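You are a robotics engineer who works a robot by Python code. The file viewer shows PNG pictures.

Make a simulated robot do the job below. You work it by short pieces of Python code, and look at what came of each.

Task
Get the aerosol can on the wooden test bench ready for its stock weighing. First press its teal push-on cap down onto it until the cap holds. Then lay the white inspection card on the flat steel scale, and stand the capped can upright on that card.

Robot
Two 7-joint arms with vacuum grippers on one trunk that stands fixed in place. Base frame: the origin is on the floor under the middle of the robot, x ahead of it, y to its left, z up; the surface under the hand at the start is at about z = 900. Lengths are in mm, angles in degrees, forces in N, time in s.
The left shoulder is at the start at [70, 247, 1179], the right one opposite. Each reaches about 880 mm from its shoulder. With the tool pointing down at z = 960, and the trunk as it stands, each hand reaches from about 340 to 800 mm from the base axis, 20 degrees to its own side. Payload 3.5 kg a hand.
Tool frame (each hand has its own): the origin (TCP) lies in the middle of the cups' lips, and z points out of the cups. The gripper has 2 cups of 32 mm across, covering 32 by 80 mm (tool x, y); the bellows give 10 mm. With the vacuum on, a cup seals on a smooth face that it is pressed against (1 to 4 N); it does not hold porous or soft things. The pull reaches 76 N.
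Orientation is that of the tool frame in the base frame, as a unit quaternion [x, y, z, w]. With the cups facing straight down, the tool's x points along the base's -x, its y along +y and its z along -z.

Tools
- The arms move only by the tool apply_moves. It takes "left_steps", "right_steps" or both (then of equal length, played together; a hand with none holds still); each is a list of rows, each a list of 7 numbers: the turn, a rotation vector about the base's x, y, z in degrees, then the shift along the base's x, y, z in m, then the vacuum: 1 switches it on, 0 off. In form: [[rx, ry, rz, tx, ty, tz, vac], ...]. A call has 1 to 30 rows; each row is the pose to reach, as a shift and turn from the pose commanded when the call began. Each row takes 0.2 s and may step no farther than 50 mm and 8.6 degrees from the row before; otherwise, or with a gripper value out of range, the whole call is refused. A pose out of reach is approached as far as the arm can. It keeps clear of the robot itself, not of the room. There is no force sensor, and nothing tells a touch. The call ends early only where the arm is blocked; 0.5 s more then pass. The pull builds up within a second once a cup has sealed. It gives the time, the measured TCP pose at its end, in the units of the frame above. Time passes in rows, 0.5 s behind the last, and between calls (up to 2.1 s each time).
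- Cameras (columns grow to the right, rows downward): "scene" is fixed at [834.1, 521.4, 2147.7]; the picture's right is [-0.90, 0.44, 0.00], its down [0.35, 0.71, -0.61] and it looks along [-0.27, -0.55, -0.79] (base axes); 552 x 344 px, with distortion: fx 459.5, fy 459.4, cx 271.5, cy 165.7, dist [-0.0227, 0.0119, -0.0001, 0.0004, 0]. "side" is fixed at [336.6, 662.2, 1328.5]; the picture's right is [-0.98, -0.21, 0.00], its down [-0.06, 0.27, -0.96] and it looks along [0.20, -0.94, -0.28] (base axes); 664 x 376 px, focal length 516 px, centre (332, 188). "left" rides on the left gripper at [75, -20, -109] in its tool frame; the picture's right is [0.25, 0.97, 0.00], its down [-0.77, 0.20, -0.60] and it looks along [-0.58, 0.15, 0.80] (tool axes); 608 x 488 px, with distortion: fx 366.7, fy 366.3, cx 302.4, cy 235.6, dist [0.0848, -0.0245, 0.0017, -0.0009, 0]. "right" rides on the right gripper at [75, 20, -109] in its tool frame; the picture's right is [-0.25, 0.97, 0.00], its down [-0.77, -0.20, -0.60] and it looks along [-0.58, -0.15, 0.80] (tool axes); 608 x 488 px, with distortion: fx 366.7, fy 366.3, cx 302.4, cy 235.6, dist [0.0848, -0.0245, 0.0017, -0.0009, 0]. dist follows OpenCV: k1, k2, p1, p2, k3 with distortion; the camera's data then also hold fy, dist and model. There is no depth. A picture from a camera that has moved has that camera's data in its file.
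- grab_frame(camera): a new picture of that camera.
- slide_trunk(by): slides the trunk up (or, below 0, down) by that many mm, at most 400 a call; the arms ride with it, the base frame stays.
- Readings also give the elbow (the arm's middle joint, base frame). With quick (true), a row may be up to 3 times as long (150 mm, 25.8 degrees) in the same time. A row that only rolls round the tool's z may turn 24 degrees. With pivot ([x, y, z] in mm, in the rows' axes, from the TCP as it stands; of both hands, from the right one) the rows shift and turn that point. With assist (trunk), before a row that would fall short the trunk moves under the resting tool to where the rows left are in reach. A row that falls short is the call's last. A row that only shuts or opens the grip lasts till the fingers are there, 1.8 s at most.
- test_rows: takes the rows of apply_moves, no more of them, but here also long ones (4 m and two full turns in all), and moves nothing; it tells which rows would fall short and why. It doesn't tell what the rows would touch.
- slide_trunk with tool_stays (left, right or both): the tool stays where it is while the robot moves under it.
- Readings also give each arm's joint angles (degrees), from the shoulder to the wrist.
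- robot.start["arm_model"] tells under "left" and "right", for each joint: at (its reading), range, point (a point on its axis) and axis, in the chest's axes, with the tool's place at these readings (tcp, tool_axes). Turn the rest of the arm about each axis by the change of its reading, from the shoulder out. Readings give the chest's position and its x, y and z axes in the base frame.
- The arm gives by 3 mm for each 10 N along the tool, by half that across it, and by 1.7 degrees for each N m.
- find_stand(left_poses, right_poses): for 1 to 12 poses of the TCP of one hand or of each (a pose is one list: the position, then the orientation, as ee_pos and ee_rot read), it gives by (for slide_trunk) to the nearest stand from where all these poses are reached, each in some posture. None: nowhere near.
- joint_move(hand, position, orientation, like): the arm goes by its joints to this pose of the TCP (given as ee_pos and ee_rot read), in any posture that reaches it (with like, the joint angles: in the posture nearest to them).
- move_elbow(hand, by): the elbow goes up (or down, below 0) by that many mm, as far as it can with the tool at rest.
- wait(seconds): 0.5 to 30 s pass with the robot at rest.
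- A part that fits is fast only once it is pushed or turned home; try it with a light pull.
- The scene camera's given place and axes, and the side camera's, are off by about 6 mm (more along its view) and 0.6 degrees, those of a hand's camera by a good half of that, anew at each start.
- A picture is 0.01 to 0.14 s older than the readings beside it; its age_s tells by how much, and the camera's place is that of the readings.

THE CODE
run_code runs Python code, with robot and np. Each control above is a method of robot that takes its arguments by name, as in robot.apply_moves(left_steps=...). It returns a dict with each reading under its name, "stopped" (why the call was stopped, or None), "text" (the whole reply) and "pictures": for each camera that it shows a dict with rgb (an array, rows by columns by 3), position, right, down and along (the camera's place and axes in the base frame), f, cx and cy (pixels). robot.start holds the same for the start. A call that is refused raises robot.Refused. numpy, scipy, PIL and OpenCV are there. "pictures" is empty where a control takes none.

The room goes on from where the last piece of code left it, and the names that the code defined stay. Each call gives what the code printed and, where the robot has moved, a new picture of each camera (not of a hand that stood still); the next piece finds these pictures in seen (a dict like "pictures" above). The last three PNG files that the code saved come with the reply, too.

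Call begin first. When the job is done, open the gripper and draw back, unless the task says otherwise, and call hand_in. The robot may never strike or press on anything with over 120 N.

Request:
begin()

```text
The code runs in /workdir/runs/start0.
time: 0.0
left_ee_pos: [526.1, 40.8, 1217.6]
left_ee_rot: [0.0, 1.0, 0.0, 0.001]
left_joint angles: [153.3, -5.1, 36.1, 83.1, 33.7, -68.9, 2.8]
left_elbow: [249.3, 195.8, 1483.8]
right_ee_pos: [501.9, -429.9, 1251.8]
right_ee_rot: [0.0, 1.0, 0.0, 0.0]
right_joint angles: [159.2, 2.3, -35.4, 87.0, -34.0, -71.7, -1.6]
right_elbow: [219.3, -279.2, 1503.0]
trunk travel left (down, up): [-675.0, 165.0]
chest position: [0.4, 0.0, 1178.7]
chest axes: [[1.0, 0.0004, -0.0001], [-0.0004, 1.0, 0.0001], [0.0001, -0.0001, 1.0]]
at 0 s; pictures: scene, right, left, side
```

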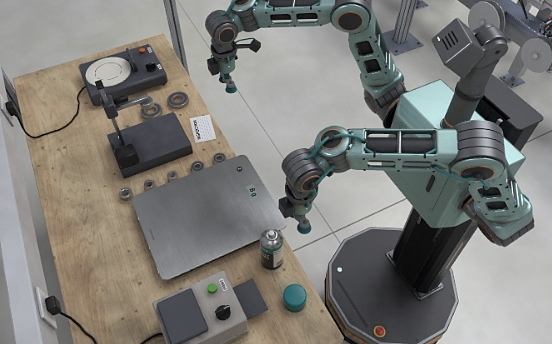

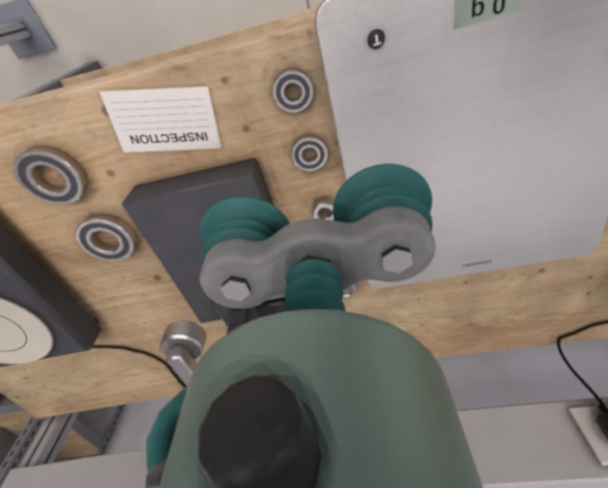

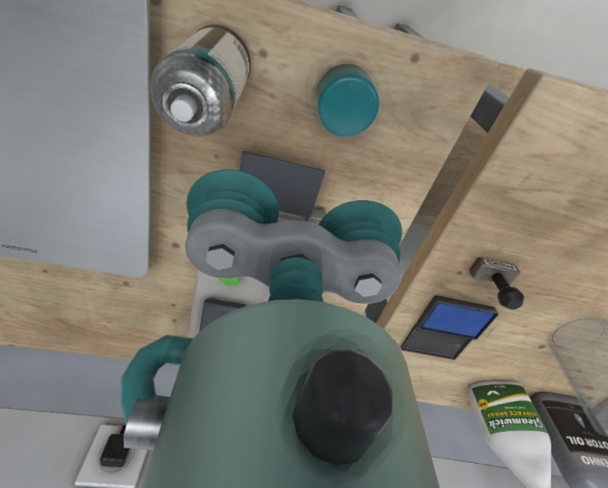

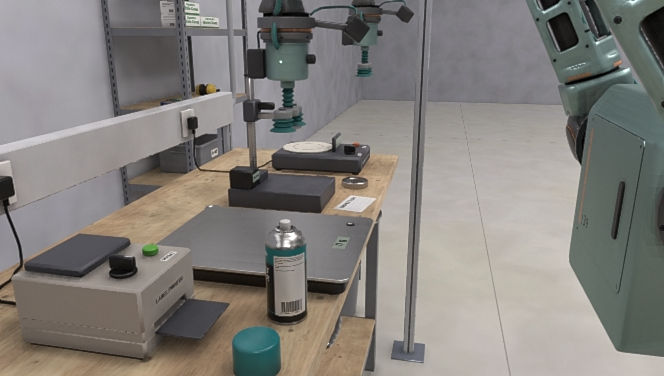

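```python
import numpy as np, cv2
from PIL import Image
s=robot.start
print(s.keys())
print(s['text'])
for k,p in s['pictures'].items():
    print(k,{a:(b if a!='rgb' else b.shape) for a,b in p.items()})
print(s['arm_model'])
def save(p,name,scale=2,crop=None):
    im=p['rgb'] if isinstance(p,dict) else p
    if crop: im=im[crop[1]:crop[3],crop[0]:crop[2]]
    im=cv2.resize(np.ascontiguousarray(im),None,fx=scale,fy=scale,interpolation=cv2.INTER_CUBIC)
    Image.fromarray(im).save(name)
save(s['pictures']['scene'],'a.png',3,(0,20,400,344))
save(s['pictures']['side'],'b.png',3,(0,120,420,376))
save(s['pictures']['left'],'c.png',2)
```

```text
dict_keys(['stopped', 'text', 'time', 'left_ee_pos', 'left_ee_rot', 'left_joint angles', 'left_elbow', 'right_ee_pos', 'right_ee_rot', 'right_joint angles', 'right_elbow', 'trunk travel left (down, up)', 'chest position', 'chest axes', 'pictures', 'arm_model'])
time: 0.0
left_ee_pos: [526.1, 40.8, 1217.6]
left_ee_rot: [0.0, 1.0, 0.0, 0.001]
left_joint angles: [153.3, -5.1, 36.1, 83.1, 33.7, -68.9, 2.8]
left_elbow: [249.3, 195.8, 1483.8]
right_ee_pos: [501.9, -429.9, 1251.8]
right_ee_rot: [0.0, 1.0, 0.0, 0.0]
right_joint angles: [159.2, 2.3, -35.4, 87.0, -34.0, -71.7, -1.6]
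right_elbow: [219.3, -279.2, 1503.0]
trunk travel left (down, up): [-675.0, 165.0]
chest position: [0.4, 0.0, 1178.7]
chest axes: [[1.0, 0.0004, -0.0001], [-0.0004, 1.0, 0.0001], [0.0001, -0.0001, 1.0]]
scene {'position': array([ 834.1,  521.4, 2147.7]), 'right': array([-0.8968,  0.4424,  0.    ]), 'down': array([ 0.3498,  0.7092, -0.6121]), 'along': array([-0.2708, -0.549 , -0.7908]), 'f': 459.5, 'cx': 271.5, 'cy': 165.7, 'fy': 459.4, 'dist': array([-0.0227,  0.0119, -0.0001,  0.0004,  0.    ]), 'model': 'radial', 'age_s': 0.035, 'rgb': (344, 552, 3)}
right {'position': array([ 425.9, -410.7, 1360.4]), 'right': array([0.2526, 0.9676, 0.0012]), 'down': array([ 0.7708, -0.202 ,  0.6043]), 'along': array([ 0.585 , -0.1517, -0.7968]), 'f': 366.7, 'cx': 302.4, 'cy': 235.6, 'fy': 366.3, 'dist': array([ 0.0848, -0.0245,  0.0017, -0.0009,  0.    ]), 'model': 'radial', 'age_s': 0.034, 'rgb': (488, 608, 3)}
left {'position': array([ 452. ,   20.2, 1326.1]), 'right': array([-2.544e-01,  9.671e-01, -3.000e-04]), 'down': array([0.7706, 0.2028, 0.6042]), 'along': array([ 0.5844,  0.1535, -0.7968]), 'f': 366.7, 'cx': 302.4, 'cy': 235.6, 'fy': 366.3, 'dist': array([ 0.0848, -0.0245,  0.0017, -0.0009,  0.    ]), 'model': 'radial', 'age_s': 0.04, 'rgb': (488, 608, 3)}
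side {'position': array([ 336.6,  662.2, 1328.5]), 'right': array([-0.9781, -0.2082,  0.    ]), 'down': array([-0.0582,  0.2731, -0.9602]), 'along': array([ 0.2   , -0.9392, -0.2792]), 'f': 516.5, 'cx': 332.0, 'cy': 188.0, 'age_s': 0.021, 'rgb': (376, 664, 3)}
{'left': {'at': [153.34, -5.12, 36.07, 83.06, 33.73, -68.92, 2.84], 'range': [[-66.0, 170.0], [-23.0, 147.0], [-147.0, 147.0], [2.0, 144.0], [-84.0, 84.0], [-115.0, 115.0], [-172.0, 172.0]], 'point': [[69.8, 174.3, 0.1], [69.8, 246.9, 0.1], [117.7, 237.3, 95.5], [251.2, 196.8, 305.3], [453.8, 44.4, 257.8], [526.2, 40.9, 229.9], [526.2, 40.8, 174.9]], 'axis': [[0.0, -1.0, 0.0001], [-0.8937, 0.0001, 0.4486], [-0.4468, 0.0891, -0.8902], [0.5585, 0.8051, -0.1997], [0.3591, -0.0176, 0.9331], [-0.0492, -0.9988, 0.0001], [-0.0002, 0.0001, 1.0]], 'slides': [False, False, False, False, False, False, False], 'tcp': [526.3, 40.8, 39.9], 'tool_axes': [[-1.0, -0.0004, -0.0002], [-0.0004, 1.0, -0.0001], [0.0002, -0.0001, -1.0]]}, 'right': {'at': [159.23, 2.27, -35.43, 86.98, -33.96, -71.67, -1.62], 'range': [[-66.0, 170.0], [-23.0, 147.0], [-147.0, 147.0], [2.0, 144.0], [-84.0, 84.0], [-115.0, 115.0], [-172.0, 172.0]], 'point': [[69.8, -174.1, 0.1], [69.8, -246.6, 0.1], [107.8, -250.8, 100.2], [219.8, -278.7, 324.3], [427.1, -427.6, 287.1], [500.8, -429.7, 262.7], [500.8, -429.7, 207.7]], 'axis': [[0.0, -1.0, 0.0001], [0.9351, 0.0, -0.3544], [0.3542, -0.0395, 0.9343], [0.5535, 0.8141, -0.1754], [-0.3139, 0.0089, -0.9494], [-0.0282, -0.9996, 0.0], [0.0004, 0.0, -1.0]], 'slides': [False, False, False, False, False, False, False], 'tcp': [500.9, -429.7, 72.7], 'tool_axes': [[-1.0, -0.0001, -0.0004], [-0.0001, 1.0, 0.0], [0.0004, 0.0, -1.0]]}}
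at 0 s; pictures: a.png, b.png, c.png
```

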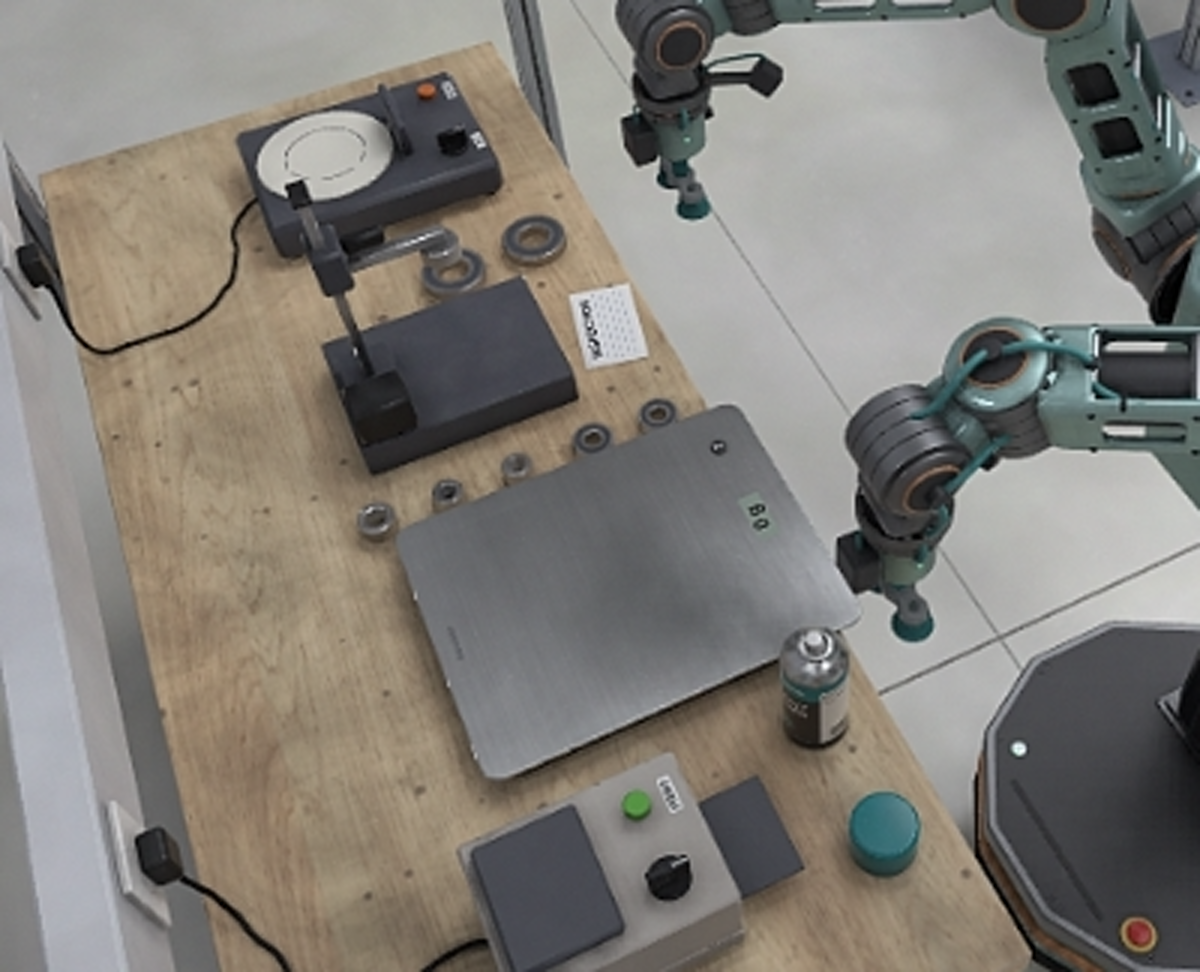

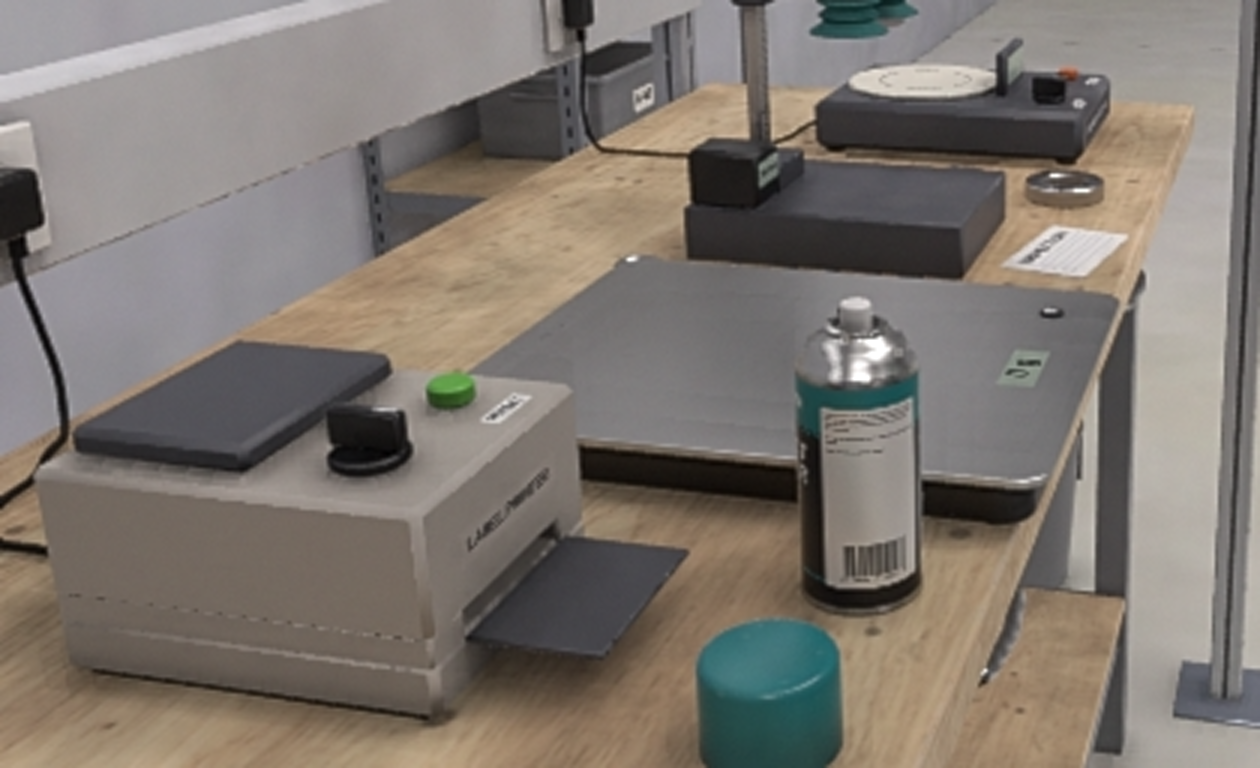

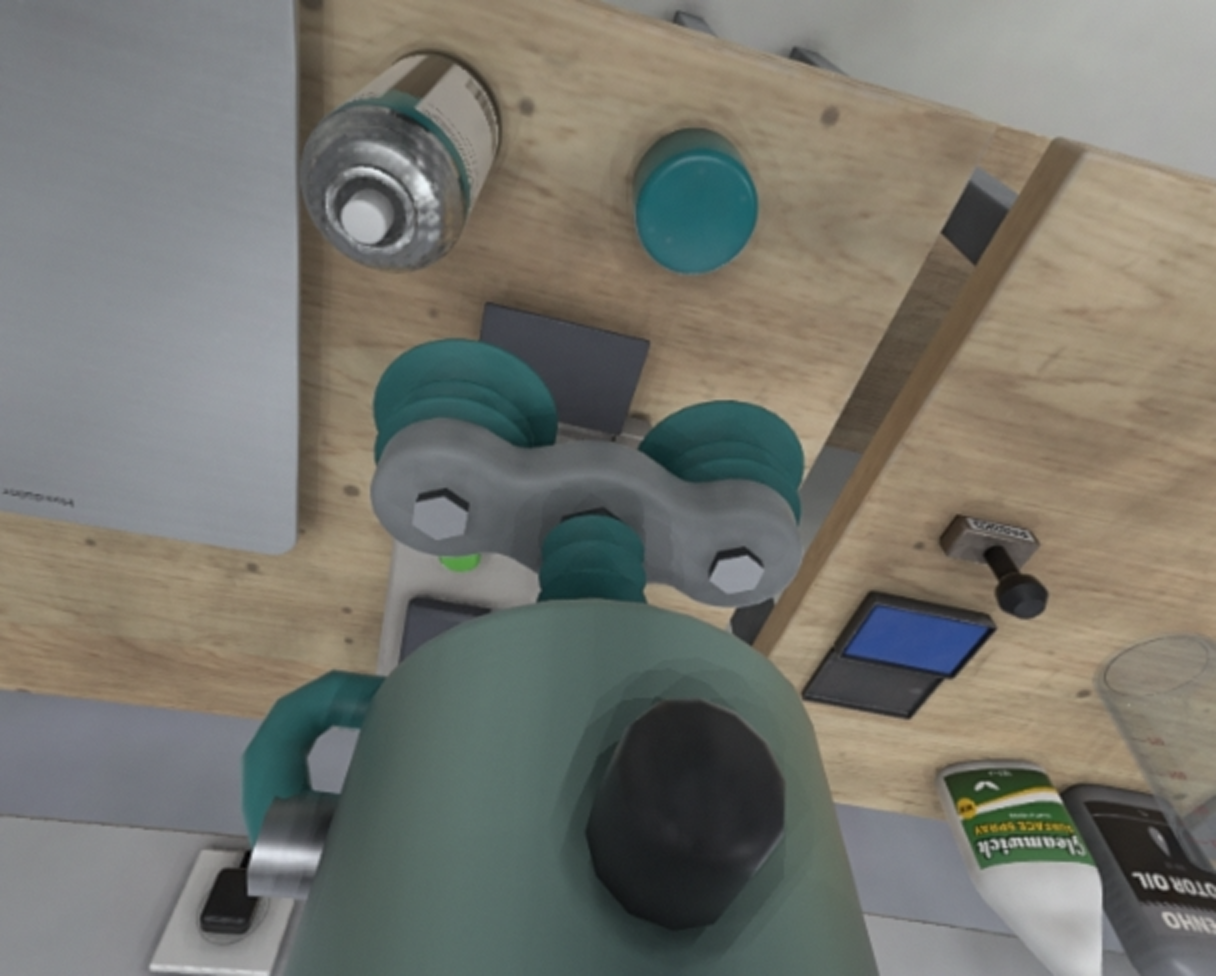

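```python
from scipy.spatial.transform import Rotation as Rot
from scipy.optimize import least_squares
def Kd(p):
    K=np.array([[p['f'],0,p['cx']],[0,p.get('fy',p['f']),p['cy']],[0,0,1.]])
    return K,np.array(p.get('dist',np.zeros(5)),float)
def Rc(p):
    M=np.array([p['right'],p['down'],p['along']],float)
    U,_,Vt=np.linalg.svd(M); return U@Vt
def ray(p,uv):
    K,d=Kd(p)
    n=cv2.undistortPointsIter(np.array([[uv]],float),K,d,None,None,(3,50,1e-10))[0,0]
    v=Rc(p).T@np.array([n[0],n[1],1.]); return np.array(p['position'],float),v/np.linalg.norm(v)
def proj(p,X):
    K,d=Kd(p); X=np.atleast_2d(np.array(X,float))
    Xc=(X-np.array(p['position']))@Rc(p).T
    return cv2.projectPoints(Xc,np.zeros(3),np.zeros(3),K,d)[0][:,0,:]
def onz(p,uv,z):
    o,v=ray(p,uv); return o+v*(z-o[2])/v[2]
def tri(obs):
    A=np.zeros((3,3));b=np.zeros(3)
    for p,uv in obs:
        o,v=ray(p,uv);M=np.eye(3)-np.outer(v,v);A+=M;b+=M@o
    X=np.linalg.solve(A,b)
    return X,[np.round(proj(p,X)[0]-uv,1) for p,uv in obs]
np.set_printoptions(precision=2,suppress=True)
P0=s['pictures']
print('nozzle',tri([(P0['left'],(183,108)),(P0['side'],(285,221)),(P0['scene'],(271.5,233.5))]))
print('captop',tri([(P0['left'],(348,106)),(P0['side'],(256.5,338)),(P0['scene'],(295,294.5))]))
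print('T',tri([(P0['right'],(376,39)),(P0['side'],(350.3,224)),(P0['scene'],(239.3,169))]))
for r,sc in [((100,91),(209.7,114.3)),((208,86),(216,139)),((221,148),(196,142.5)),((124,152),(190,118))]:
    print('card',tri([(P0['right'],r),(P0['scene'],sc)]),onz(P0['right'],r,900))
for uv in [(132,194),(243,154),(288,227),(162,281)]:
    print('scale',onz(P0['scene'],uv,930))
```

```text
nozzle (array([ 559.4 ,  -34.88, 1061.06]), [array([6.4, 3.6]), array([-1.6,  2.7]), array([ 0.1, -3.1])])
captop (array([559.22, 102.32, 944.88]), [array([5.4, 1.8]), array([-1.6,  4.4]), array([-1.2, -3.6])])
T (array([ 515.95, -355.36,  943.18]), [array([1.7, 4.2]), array([-1.2,  2.4]), array([ 1.2, -2. ])])
card (array([ 499.67, -691.7 ,  873.02]), [array([-0.3,  0.7]), array([0.2, 0.1])]) [ 495.01 -675.35  900.  ]
card (array([ 525.53, -558.28,  878.66]), [array([-0.6,  1.8]), array([0.6, 0.2])]) [ 519.41 -550.26  900.  ]
card (array([ 600.22, -570.06,  886.68]), [array([ 0.1, -0.1]), array([-0., -0.])]) [ 595.47 -565.74  900.  ]
card (array([ 576.29, -702.67,  879.14]), [array([ 0.3, -0.4]), array([-0.1, -0.1])]) [ 570.15 -690.6   900.  ]
scale [ 869.   -418.87  930.  ]
scale [ 482.12 -412.42  930.  ]
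scale [476.38 -90.46 930.  ]
scale [874.85 -92.32 930.  ]
at 0 s; pictures: none, as the robot has not moved
```

```python
cmd={h:[np.array(s[h+'_ee_pos'],float),Rot.from_quat([0,1,0,0])] for h in('left','right')}
vac={'left':0,'right':0}
DOWN=Rot.from_quat([0,1,0,0])
def yaw(a): return Rot.from_euler('z',a,degrees=True)*DOWN
last=s
def mkrows(h,pos,R=None,step=35,astep=6,v=None,hold=0):
    p0,R0=cmd[h]; R=R0 if R is None else R
    d=np.array(pos,float)-p0; rv=(R*R0.inv()).as_rotvec(degrees=True)
    n=int(max(1,np.ceil(np.linalg.norm(d)/step),np.ceil(np.linalg.norm(rv)/astep)))
    v=vac[h] if v is None else v
    rows=[[*(rv*i/n),*(d*i/n/1000),v] for i in range(1,n+1)]
    rows+= [rows[-1]]*hold
    return [[float(x) for x in r] for r in rows],R,v
def move(h,pos,R=None,step=35,astep=6,v=None,hold=0,quiet=False):
    global last
    rows,R,v=mkrows(h,pos,R,step,astep,v,hold)
    assert len(rows)<=30,len(rows)
    r=robot.apply_moves(**{h+'_steps':rows})
    cmd[h]=[np.array(pos,float),R]; vac[h]=v; last=r
    e=(Rot.from_quat(r[h+'_ee_rot'])*R.inv()).as_rotvec(degrees=True)
    if not quiet or r['stopped']: print(h,'cmd',np.array(pos,float),'meas',r[h+'_ee_pos'],'rot err',e,'stopped',r['stopped'])
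    if r['stopped']: print(r['text']); raise RuntimeError('stopped')
    return r
views=[]
def snap(cam,store=True):
    r=robot.grab_frame(camera=cam); p=r['pictures'][cam]
    p=dict(p)
    for k in ('left','right'):
        if k+'_ee_pos' in r: p[k+'_pos']=np.array(r[k+'_ee_pos']);p[k+'_rot']=np.array(r[k+'_ee_rot'])
    p['cam']=cam
    if store: views.append(p)
    return p,r
p,r=snap('left'); print(r['text'])
r=move('left',[560,20,1170]); print(r['text'])
p,r=snap('left')
```

```text
taken
left cmd [ 560.   20. 1170.] meas [560.8, 20.1, 1169.6] rot err [0.11 0.   0.11] stopped None
time: 0.9
left_ee_pos: [560.8, 20.1, 1169.6]
left_ee_rot: [-0.001, 1.0, 0.001, 0.0]
left_joint angles: [145.5, -8.7, 34.7, 77.5, 32.4, -65.8, 3.7]
left_elbow: [288.2, 176.8, 1455.5]
right_ee_pos: [501.7, -430.3, 1251.7]
right_ee_rot: [0.0, 1.0, 0.0, 0.0]
right_joint angles: [159.2, 2.3, -35.5, 87.0, -34.0, -71.7, -1.7]
right_elbow: [219.3, -279.2, 1503.0]
left joints allow a turn about the tool's z of: [120.0, -200.0]
trunk travel left (down, up): [-675.0, 165.0]
chest position: [0.5, -0.2, 1178.7]
chest axes: [[1.0, 0.0, -0.0002], [0.0, 1.0, 0.0003], [0.0002, -0.0003, 1.0]]
at 1 s; pictures: scene, left, side
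```

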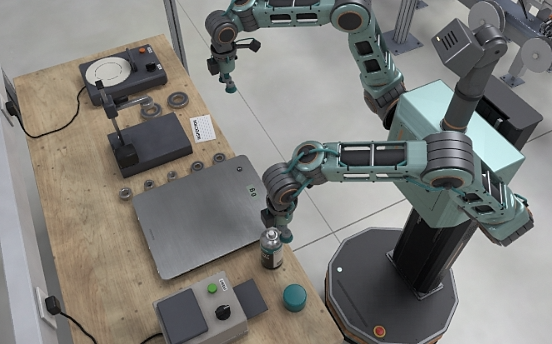

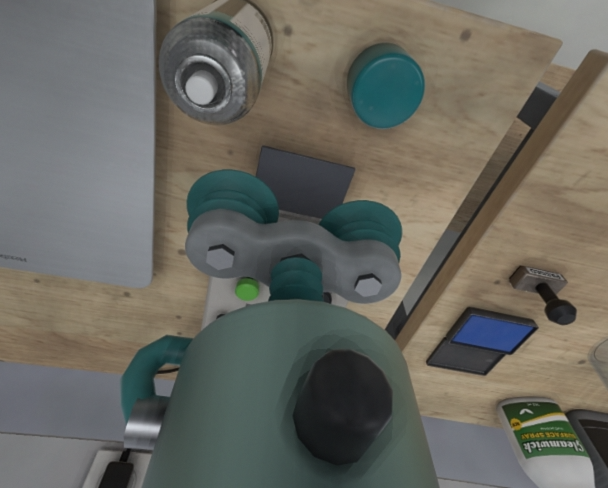

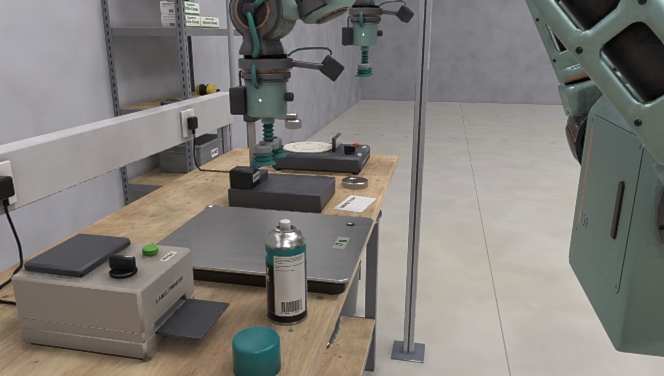

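```python
views=[]
fixed=[]
def look(h,pos,R=None):
    r=move(h,pos,R,hold=1)
    p,_=snap(h); p['pos']=np.array(r[h+'_ee_pos']); p['rot']=np.array(r[h+'_ee_rot'])
    for c in('side','scene'):
        q,_=snap(c,False); q['pos']=p['pos'];q['rot']=p['rot'];q['hand']=h; fixed.append(q)
    return p
L=[]
for pos,a in [([500,30,1150],0),([480,-50,1150],0),([480,110,1150],0),([520,120,1140],-40),([500,130,1200],-75),([500,-60,1150],35),([520,-90,1180],70),([450,30,1140],0)]:
    L.append(look('left',pos,yaw(a)))
def mont(ps,name,cols=2,scale=1):
    ims=[p['rgb'] if isinstance(p,dict) else p for p in ps]
    while len(ims)%cols: ims.append(np.zeros_like(ims[0]))
    M=np.vstack([np.hstack(ims[i:i+cols]) for i in range(0,len(ims),cols)])
    save(M,name,scale)
mont(L[:4],'a.png');mont(L[4:],'b.png')
```

```text
left cmd [ 500.   30. 1150.] meas [500.8, 30.4, 1152.6] rot err [ 0.   -0.11  0.  ] stopped None
left cmd [ 480.  -50. 1150.] meas [480.7, -51.1, 1151.5] rot err [ 0.11 -0.11  0.11] stopped None
left cmd [ 480.  110. 1150.] meas [480.8, 109.6, 1150.8] rot err [ 0.   -0.11  0.  ] stopped None
left cmd [ 520.  120. 1140.] meas [520.6, 119.6, 1142.1] rot err [-0.07  0.15  0.38] stopped None
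left cmd [ 500.  130. 1200.] meas [500.2, 130.1, 1201.4] rot err [-0.16 -0.02 -0.21] stopped None
left cmd [ 500.  -60. 1150.] meas [500.5, -60.3, 1151.1] rot err [ 0.11  0.03 -0.2 ] stopped None
left cmd [ 520.  -90. 1180.] meas [512.6, -77.7, 1169.2] rot err [ -0.13   0.19 -14.31] stopped None
left cmd [ 450.   30. 1140.] meas [442.7, 42.3, 1128.3] rot err [  0.11   0.   -14.48] stopped None
at 17 s; pictures: scene, left, side, a.png, b.png
```

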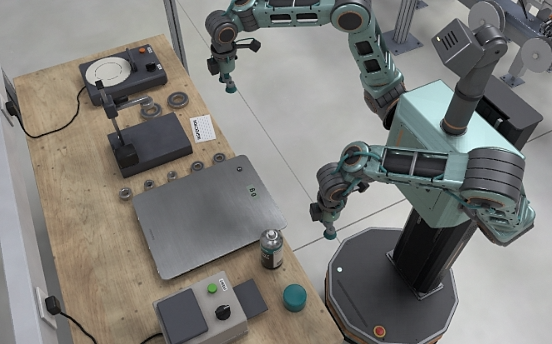

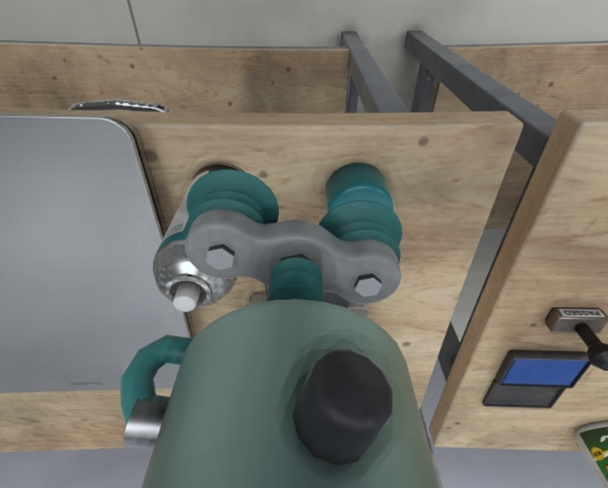

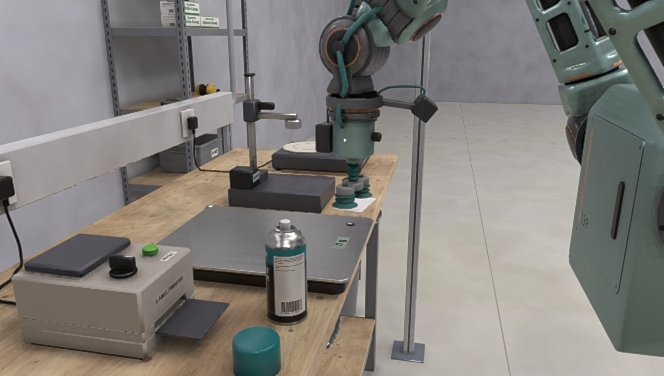

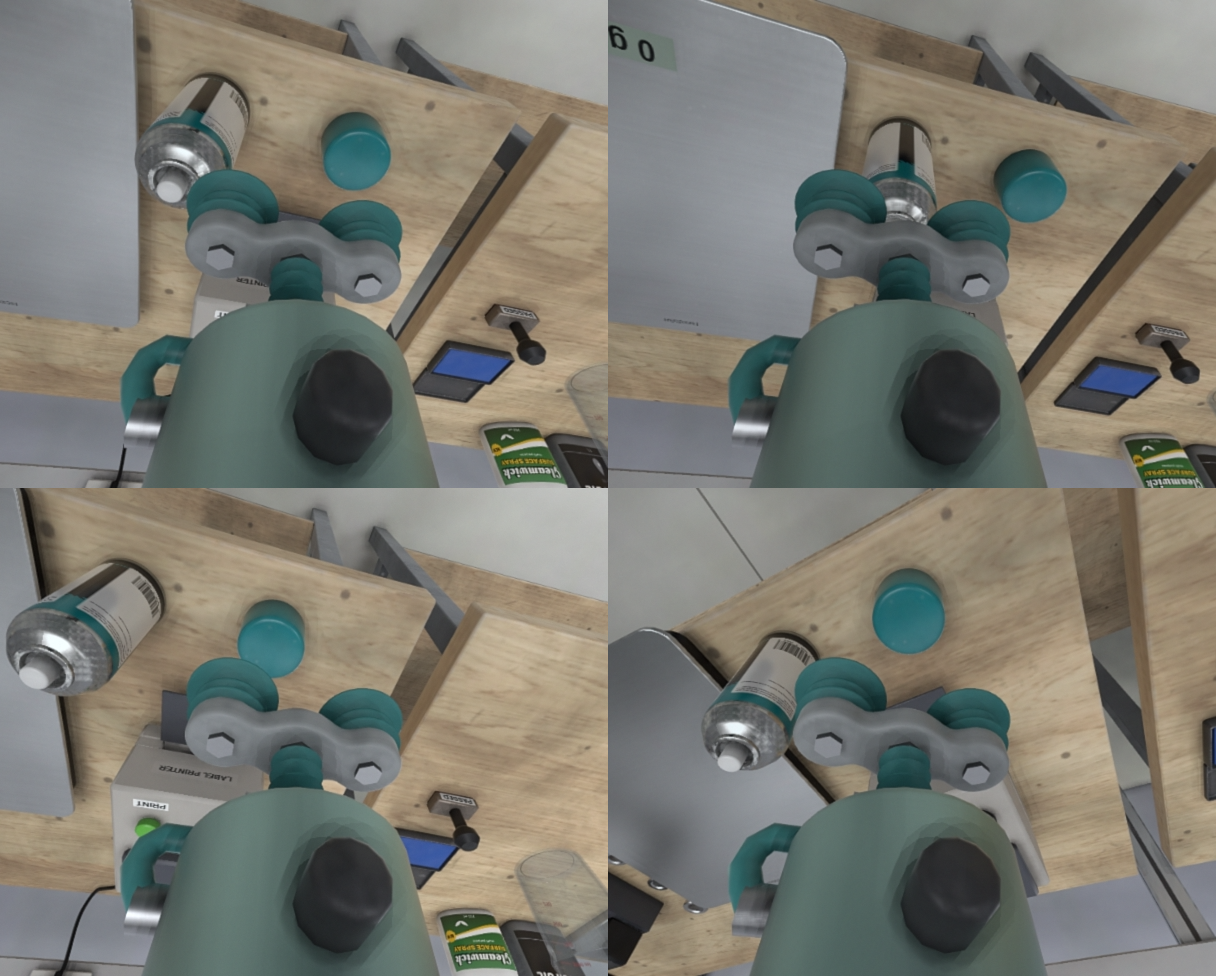

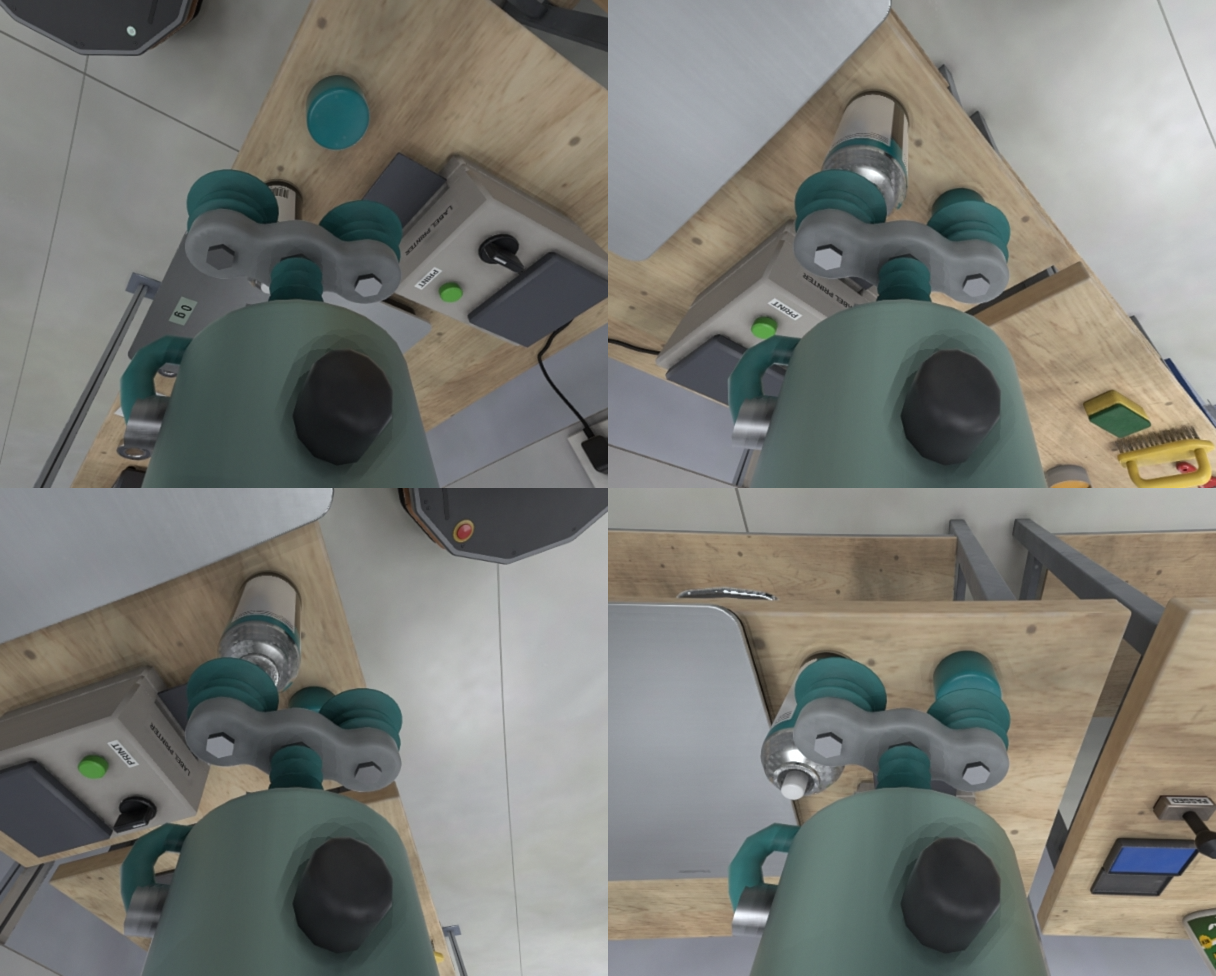

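```python
print(last['text'])
def resync(h,r=None):
    r=r or last
    cmd[h]=[np.array(r[h+'_ee_pos'],float),Rot.from_quat(r[h+'_ee_rot'])]
resync('left')
def move(h,pos,R=None,step=35,astep=6,v=None,hold=0,quiet=False,tol=5):
    global last
    rows,R,v=mkrows(h,pos,R,step,astep,v,hold)
    assert len(rows)<=30,len(rows)
    r=robot.apply_moves(**{h+'_steps':rows})
    cmd[h]=[np.array(pos,float),R]; vac[h]=v; last=r
    e=(Rot.from_quat(r[h+'_ee_rot'])*R.inv()).as_rotvec(degrees=True)
    dp=np.array(r[h+'_ee_pos'])-pos
    bad=r['stopped'] or np.linalg.norm(dp)>tol or np.linalg.norm(e)>3
    if not quiet or bad: print(h,'cmd',np.array(pos,float),'meas',r[h+'_ee_pos'],'d',dp,'rot err',e,'stopped',r['stopped'])
    if bad: print(r['text']); raise RuntimeError('off')
    return r
print(robot.test_rows(left_steps=mkrows('left',[520,30,1150],yaw(0))[0])['text'])
# camera-in-tool as given
for p in L:
    Rt=Rot.from_quat(p['rot']); print(Rt.inv().apply(p['position']-p['pos']), (Rt.inv().as_matrix()@Rc(p).T)[:,2],p['age_s'])
# gripper mask from the temporal variation
st=np.array([p['rgb'].astype(float) for p in L])
gm=np.zeros((488,608),np.uint8)
cv2.fillPoly(gm,[np.array([(180,200),(195,165),(260,160),(290,210),(320,205),(345,190),(395,195),(410,240),(405,300),(385,315),(420,380),(450,488),(115,488),(112,370),(150,330),(190,325),(230,300),(180,270)])],255)
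gmL=255-gm
sift=cv2.SIFT_create(nfeatures=0,contrastThreshold=0.008)
def feats(p,mask):
    g=cv2.cvtColor(p['rgb'],cv2.COLOR_RGB2GRAY)
    k,d=sift.detectAndCompute(g,mask); return np.array([x.pt for x in k]),d
F=[feats(p,gmL) for p in L]; print([len(f[0]) for f in F])
```

```text
time: 17.5
left_ee_pos: [442.7, 42.3, 1128.3]
left_ee_rot: [0.126, 0.992, 0.001, 0.0]
left_joint angles: [150.4, 5.2, 50.7, 108.8, 40.0, -47.5, -0.6]
left_elbow: [266.1, 256.3, 1481.0]
right_ee_pos: [500.9, -429.3, 1251.6]
right_ee_rot: [0.0, 1.0, 0.0, 0.0]
right_joint angles: [159.2, 2.3, -35.4, 87.0, -34.0, -71.7, -1.6]
right_elbow: [219.3, -279.2, 1503.0]
left joints allow a turn about the tool's z of: [190.0, -180.0]
trunk travel left (down, up): [-675.0, 165.0]
chest position: [0.6, -0.4, 1178.4]
chest axes: [[1.0, 0.0, -0.0004], [0.0, 1.0, 0.0004], [0.0004, -0.0004, 1.0]]
every row is in reach
[  75.19  -20.1  -107.15] [-0.58  0.15  0.8 ] 0.018
[  73.72  -19.24 -107.19] [-0.58  0.15  0.8 ] 0.026
[  74.88  -21.   -109.45] [-0.58  0.15  0.8 ] 0.038
[  73.72  -19.27 -107.76] [-0.59  0.15  0.8 ] 0.05
[  73.06  -17.8  -107.8 ] [-0.59  0.15  0.8 ] 0.046
[  74.28  -18.63 -108.58] [-0.58  0.15  0.8 ] 0.035
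[  75.32  -20.55 -107.47] [-0.59  0.15  0.8 ] 0.032
[  74.89  -20.25 -107.82] [-0.59  0.15  0.8 ] 0.025
[1722, 1420, 2356, 1593, 1066, 1327, 776, 1759]
at 17 s; pictures: scene, side
```

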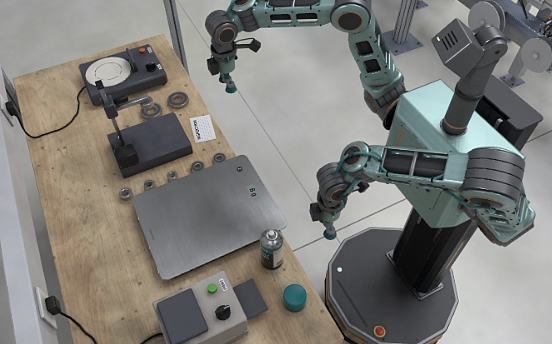

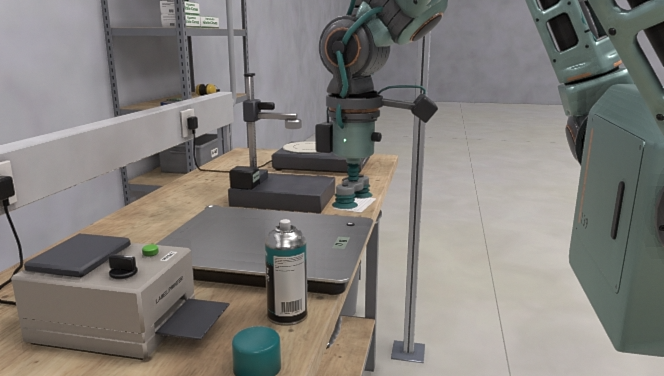

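```python
from scipy.sparse import lil_matrix
def ortho(p,z,x0,x1,y0,y1,res=1.0,mask=None):
    xs=np.arange(x0,x1,res);ys=np.arange(y0,y1,res)
    Y,X=np.meshgrid(ys,xs)
    W=np.stack([X.ravel(),Y.ravel(),np.full(X.size,z)],1)
    Xc=(W-np.array(p['position']))@Rc(p).T
    K,d=Kd(p); zc=np.maximum(Xc[:,2],1e-3); x=Xc[:,0]/zc;y=Xc[:,1]/zc;r2=x*x+y*y
    k=1+d[0]*r2+d[1]*r2**2
    u=K[0,0]*(x*k+2*d[2]*x*y+d[3]*(r2+2*x*x))+K[0,2]; v=K[1,1]*(y*k+d[2]*(r2+2*y*y)+2*d[3]*x*y)+K[1,2]
    bad=(Xc[:,2]<1)|(r2>1.6); u[bad]=-100;v[bad]=-100
    u=u.reshape(X.shape).astype('f4');v=v.reshape(X.shape).astype('f4')
    im=cv2.remap(p['rgb'],u,v,cv2.INTER_CUBIC)
    m=cv2.remap(mask if mask is not None else np.full(p['rgb'].shape[:2],255,np.uint8),u,v,cv2.INTER_NEAREST)
    return im,m,u,v
def tracks_from(ps,mask,z,box,res=1.0):
    Fs=[]
    for p in ps:
        im,m,u,v=ortho(p,z,*box,res,mask); m=cv2.erode(m,np.ones((9,9),np.uint8))
        k,d=sift.detectAndCompute(cv2.cvtColor(im,cv2.COLOR_RGB2GRAY),m)
        xy=np.array([a.pt for a in k],'f4')
        uv=np.stack([cv2.remap(u,xy[:,:1],xy[:,1:],cv2.INTER_LINEAR)[:,0],cv2.remap(v,xy[:,:1],xy[:,1:],cv2.INTER_LINEAR)[:,0]],1)
        Fs.append((xy,uv,d))
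    par={}
    def find(a):
        while par.setdefault(a,a)!=a: a=par[a]
        return a
    bf=cv2.BFMatcher()
    for i in range(len(ps)):
        for j in range(i+1,len(ps)):
            for m,n in bf.knnMatch(Fs[i][2],Fs[j][2],k=2):
                if m.distance<0.75*n.distance and np.linalg.norm(Fs[i][0][m.queryIdx]-Fs[j][0][m.trainIdx])*res<60:
                    X,e=tri([(ps[i],Fs[i][1][m.queryIdx]),(ps[j],Fs[j][1][m.trainIdx])])
                    if np.abs(e).max()<5: par[find((i,m.queryIdx))]=find((j,m.trainIdx))
    T={}
    for a in list(par): T.setdefault(find(a),[]).append(a)
    out=[]
    for t in T.values():
        if len(t)>=3 and len(set(a[0] for a in t))==len(t): out.append([(i,Fs[i][1][k].astype(float)) for i,k in t])
    return out
LL=L+[P0['left']]
TR=tracks_from(LL,gmL,890,(400,950,-350,450))
print(len(TR),np.bincount([i for t in TR for i,_ in t]))
def corr(p,c,e=np.zeros(6)):
    q=dict(p); R=Rc(p)
    R2=Rot.from_rotvec(c[:3],degrees=True).as_matrix()@R@Rot.from_rotvec(e[:3],degrees=True).as_matrix()
    q['right'],q['down'],q['along']=R2; q['position']=np.array(p['position'])+R.T@c[3:6]+e[3:6]
    return q
def BA(ps,TR,sp=0.6,sr=0.08):
    X0=np.array([tri([(ps[i],uv) for i,uv in t])[0] for t in TR]); n=len(ps)
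    oi=np.array([i for t in TR for i,_ in t]); oj=np.array([j for j,t in enumerate(TR) for _ in t]); ouv=np.array([uv for t in TR for _,uv in t])
    def f(x):
        c=x[:6];E=x[6:6+6*n].reshape(n,6);X=x[6+6*n:].reshape(-1,3)
        r=np.zeros_like(ouv)
        for i in range(n):
            m=oi==i
            if m.any(): r[m]=proj(corr(ps[i],c,E[i]),X[oj[m]])-ouv[m]
        r=r/0.4; nr=np.linalg.norm(r,axis=1,keepdims=True)+1e-9; r=r*np.sqrt(2*np.log1p(nr**2/2))/nr
        return np.r_[r.ravel(),c/np.array([.35]*3+[3.5]*3),(E/np.array([sr]*3+[sp]*3)).ravel()]
    x=np.r_[np.zeros(6+6*n),X0.ravel()]
    m=len(f(x)); N=6+6*n
    for it in range(40):
        r=f(x); J=np.zeros((m,len(x)))
        for k in range(N):
            d=np.zeros(len(x));d[k]=1e-4;J[:,k]=(f(x+d)-r)/1e-4
        for a in range(3):
            d=np.zeros(len(x));d[N+a::3]=1e-4;g=(f(x+d)-r)/1e-4
            rr=np.arange(2*len(oj)); J[rr,N+3*np.repeat(oj,2)+a]=g[rr]
        H=J.T@J; dx=-np.linalg.solve(H+1e-4*np.eye(len(x)),J.T@r); t=1
        while (f(x+t*dx)**2).sum()>(r**2).sum() and t>1e-3: t/=2
        x=x+t*dx
        if np.abs(t*dx[:N]).max()<2e-3: break
    C=np.linalg.inv(H+1e-4*np.eye(len(x)))
    r=f(x); print('it',it,'rms',np.sqrt((r[:2*len(oj)]**2).mean()),'c',x[:6],'sd',np.sqrt(np.diag(C)[:6]))
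    return x[:6],x[6:N].reshape(n,6),x[N:].reshape(-1,3)
cL,EL,XL=BA(LL,TR)
print(EL)
print(np.histogram(XL[:,2],np.arange(860,960,3)))
```

```text
637 [397 358 361 285 150 169  48 338 403]
it 16 rms 0.5612720278570946 c [ 0.02  0.15 -0.09  1.71 -0.48 -0.93] sd [0.07 0.14 0.17 0.86 1.68 2.28]
[[ 0.05 -0.01  0.02  0.38 -0.25 -0.43]
 [ 0.02  0.02  0.02 -0.07  0.24  0.52]
 [ 0.05  0.    0.05  0.35  0.06 -0.28]
 [-0.05  0.   -0.02 -0.35 -0.12 -0.04]
 [-0.01 -0.03 -0.01 -0.29  0.17 -0.06]
 [-0.04  0.01 -0.06  0.11 -0.4  -0.07]
 [ 0.04 -0.04  0.03 -0.44 -0.19  0.12]
 [-0.05  0.01 -0.05  0.58  0.24  0.15]
 [-0.02  0.05  0.02 -0.22  0.3   0.12]]
(array([  0,   0,   0,   0,   0,   0,   1,   1,   1,   2,   3,   8, 238,
       313,  22,   5,   2,   4,  10,   4,   2,   1,   0,   0,   0,   1,
         1,   1,   0,   0,   0,   1,   0]), array([860, 863, 866, 869, 872, 875, 878, 881, 884, 887, 890, 893, 896,
       899, 902, 905, 908, 911, 914, 917, 920, 923, 926, 929, 932, 935,
       938, 941, 944, 947, 950, 953, 956, 959]))
at 17 s; pictures: none, as the robot has not moved
```

```python
LC=[corr(p,cL,e) for p,e in zip(LL,EL)]
def circ(c,r,n=90,R=None):
    a=np.linspace(0,2*np.pi,n); P=np.stack([r*np.cos(a),r*np.sin(a),0*a],1)
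    if R is not None: P=R.apply(P)
    return P+np.array(c)
def overlay(p,curves,crop,scale=4):
    im=cv2.resize(np.ascontiguousarray(p['rgb'][crop[1]:crop[3],crop[0]:crop[2]]),None,fx=scale,fy=scale,interpolation=cv2.INTER_CUBIC)
    for i,C in enumerate(curves):
        uv=(proj(p,C)-crop[:2]+0.5)*scale-0.5
        for q in uv: cv2.circle(im,(int(round(q[0])),int(round(q[1]))),1,[(255,0,0),(255,255,0),(255,0,255),(0,255,0)][i%4],-1)
    return im
def around(p,X,h=60):
    u,v=proj(p,X)[0]; H,W=p['rgb'].shape[:2]
    u=int(np.clip(u,h,W-h));v=int(np.clip(v,h,H-h)); return np.array([u-h,v-h,u+h,v+h])
def teal(p):
    a=p['rgb'].astype(float); return (a[...,1]+a[...,2])/2-a[...,0]
from scipy.spatial import ConvexHull
from scipy.ndimage import map_coordinates,gaussian_filter
def sil_pts(p,X,h=60,thr=None):
    c=around(p,X,h); t=teal(p)[c[1]:c[3],c[0]:c[2]]; S=4
    t=cv2.resize(t,None,fx=S,fy=S,interpolation=cv2.INTER_CUBIC)
    m=(t>(thr or 10)).astype(np.uint8); n,lab=cv2.connectedComponents(m)
    u,v=(proj(p,X)[0]-c[:2])*S; m=(lab==lab[int(v),int(u)]).astype(np.uint8)
    C=max(cv2.findContours(m,cv2.RETR_EXTERNAL,cv2.CHAIN_APPROX_NONE)[0],key=len)[::4,0,:]
    return (C+0.5)/S-0.5+c[:2]
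def hulld(uvs,pts):
    H=ConvexHull(uvs); return (pts@H.equations[:,:2].T+H.equations[:,2]).max(1)
idx=[0,1,3,4,8]
SP=[sil_pts(LC[i],[559,102,945],55) for i in idx]
def capmodel(x): return np.vstack([circ([x[0],x[1],899.5],x[2]),circ([x[0],x[1],x[3]-3],x[2]),circ([x[0],x[1],x[3]],x[2]-3)])
o=least_squares(lambda x:np.concatenate([hulld(proj(LC[i],capmodel(x)),q) for i,q in zip(idx,SP)]),[559,102,28,945],loss='soft_l1',f_scale=.5)
print(o.x,np.std(o.fun)); capx=o.x
mont([overlay(LC[i],[capmodel(capx)],around(LC[i],[559,102,935],55)) for i in idx+[2]],'a.png',3)
p=LC[0]; pn=LL[0]; Rt=Rot.from_quat(pn['rot']); tcp=pn['position']-Rt.apply([75,-20,-109])
p=corr(pn,cL)
save(overlay(p,[circ(tcp+Rt.apply([0,sg*24,0]),16,R=Rt) for sg in(-1,1)],np.array([170,150,420,320]),5),'b.png',1)
mont([overlay(LC[i],[circ([559,-35,z],r) for z,r in[(899.5,29),(1061,7)]],around(LC[i],[559,-35,1000],100),3) for i in [0,2,3,8]],'c.png',2)
```

```text
[561.18  98.86  30.59 945.27] 0.99375892748555
at 17 s; pictures: a.png, b.png, c.png
```

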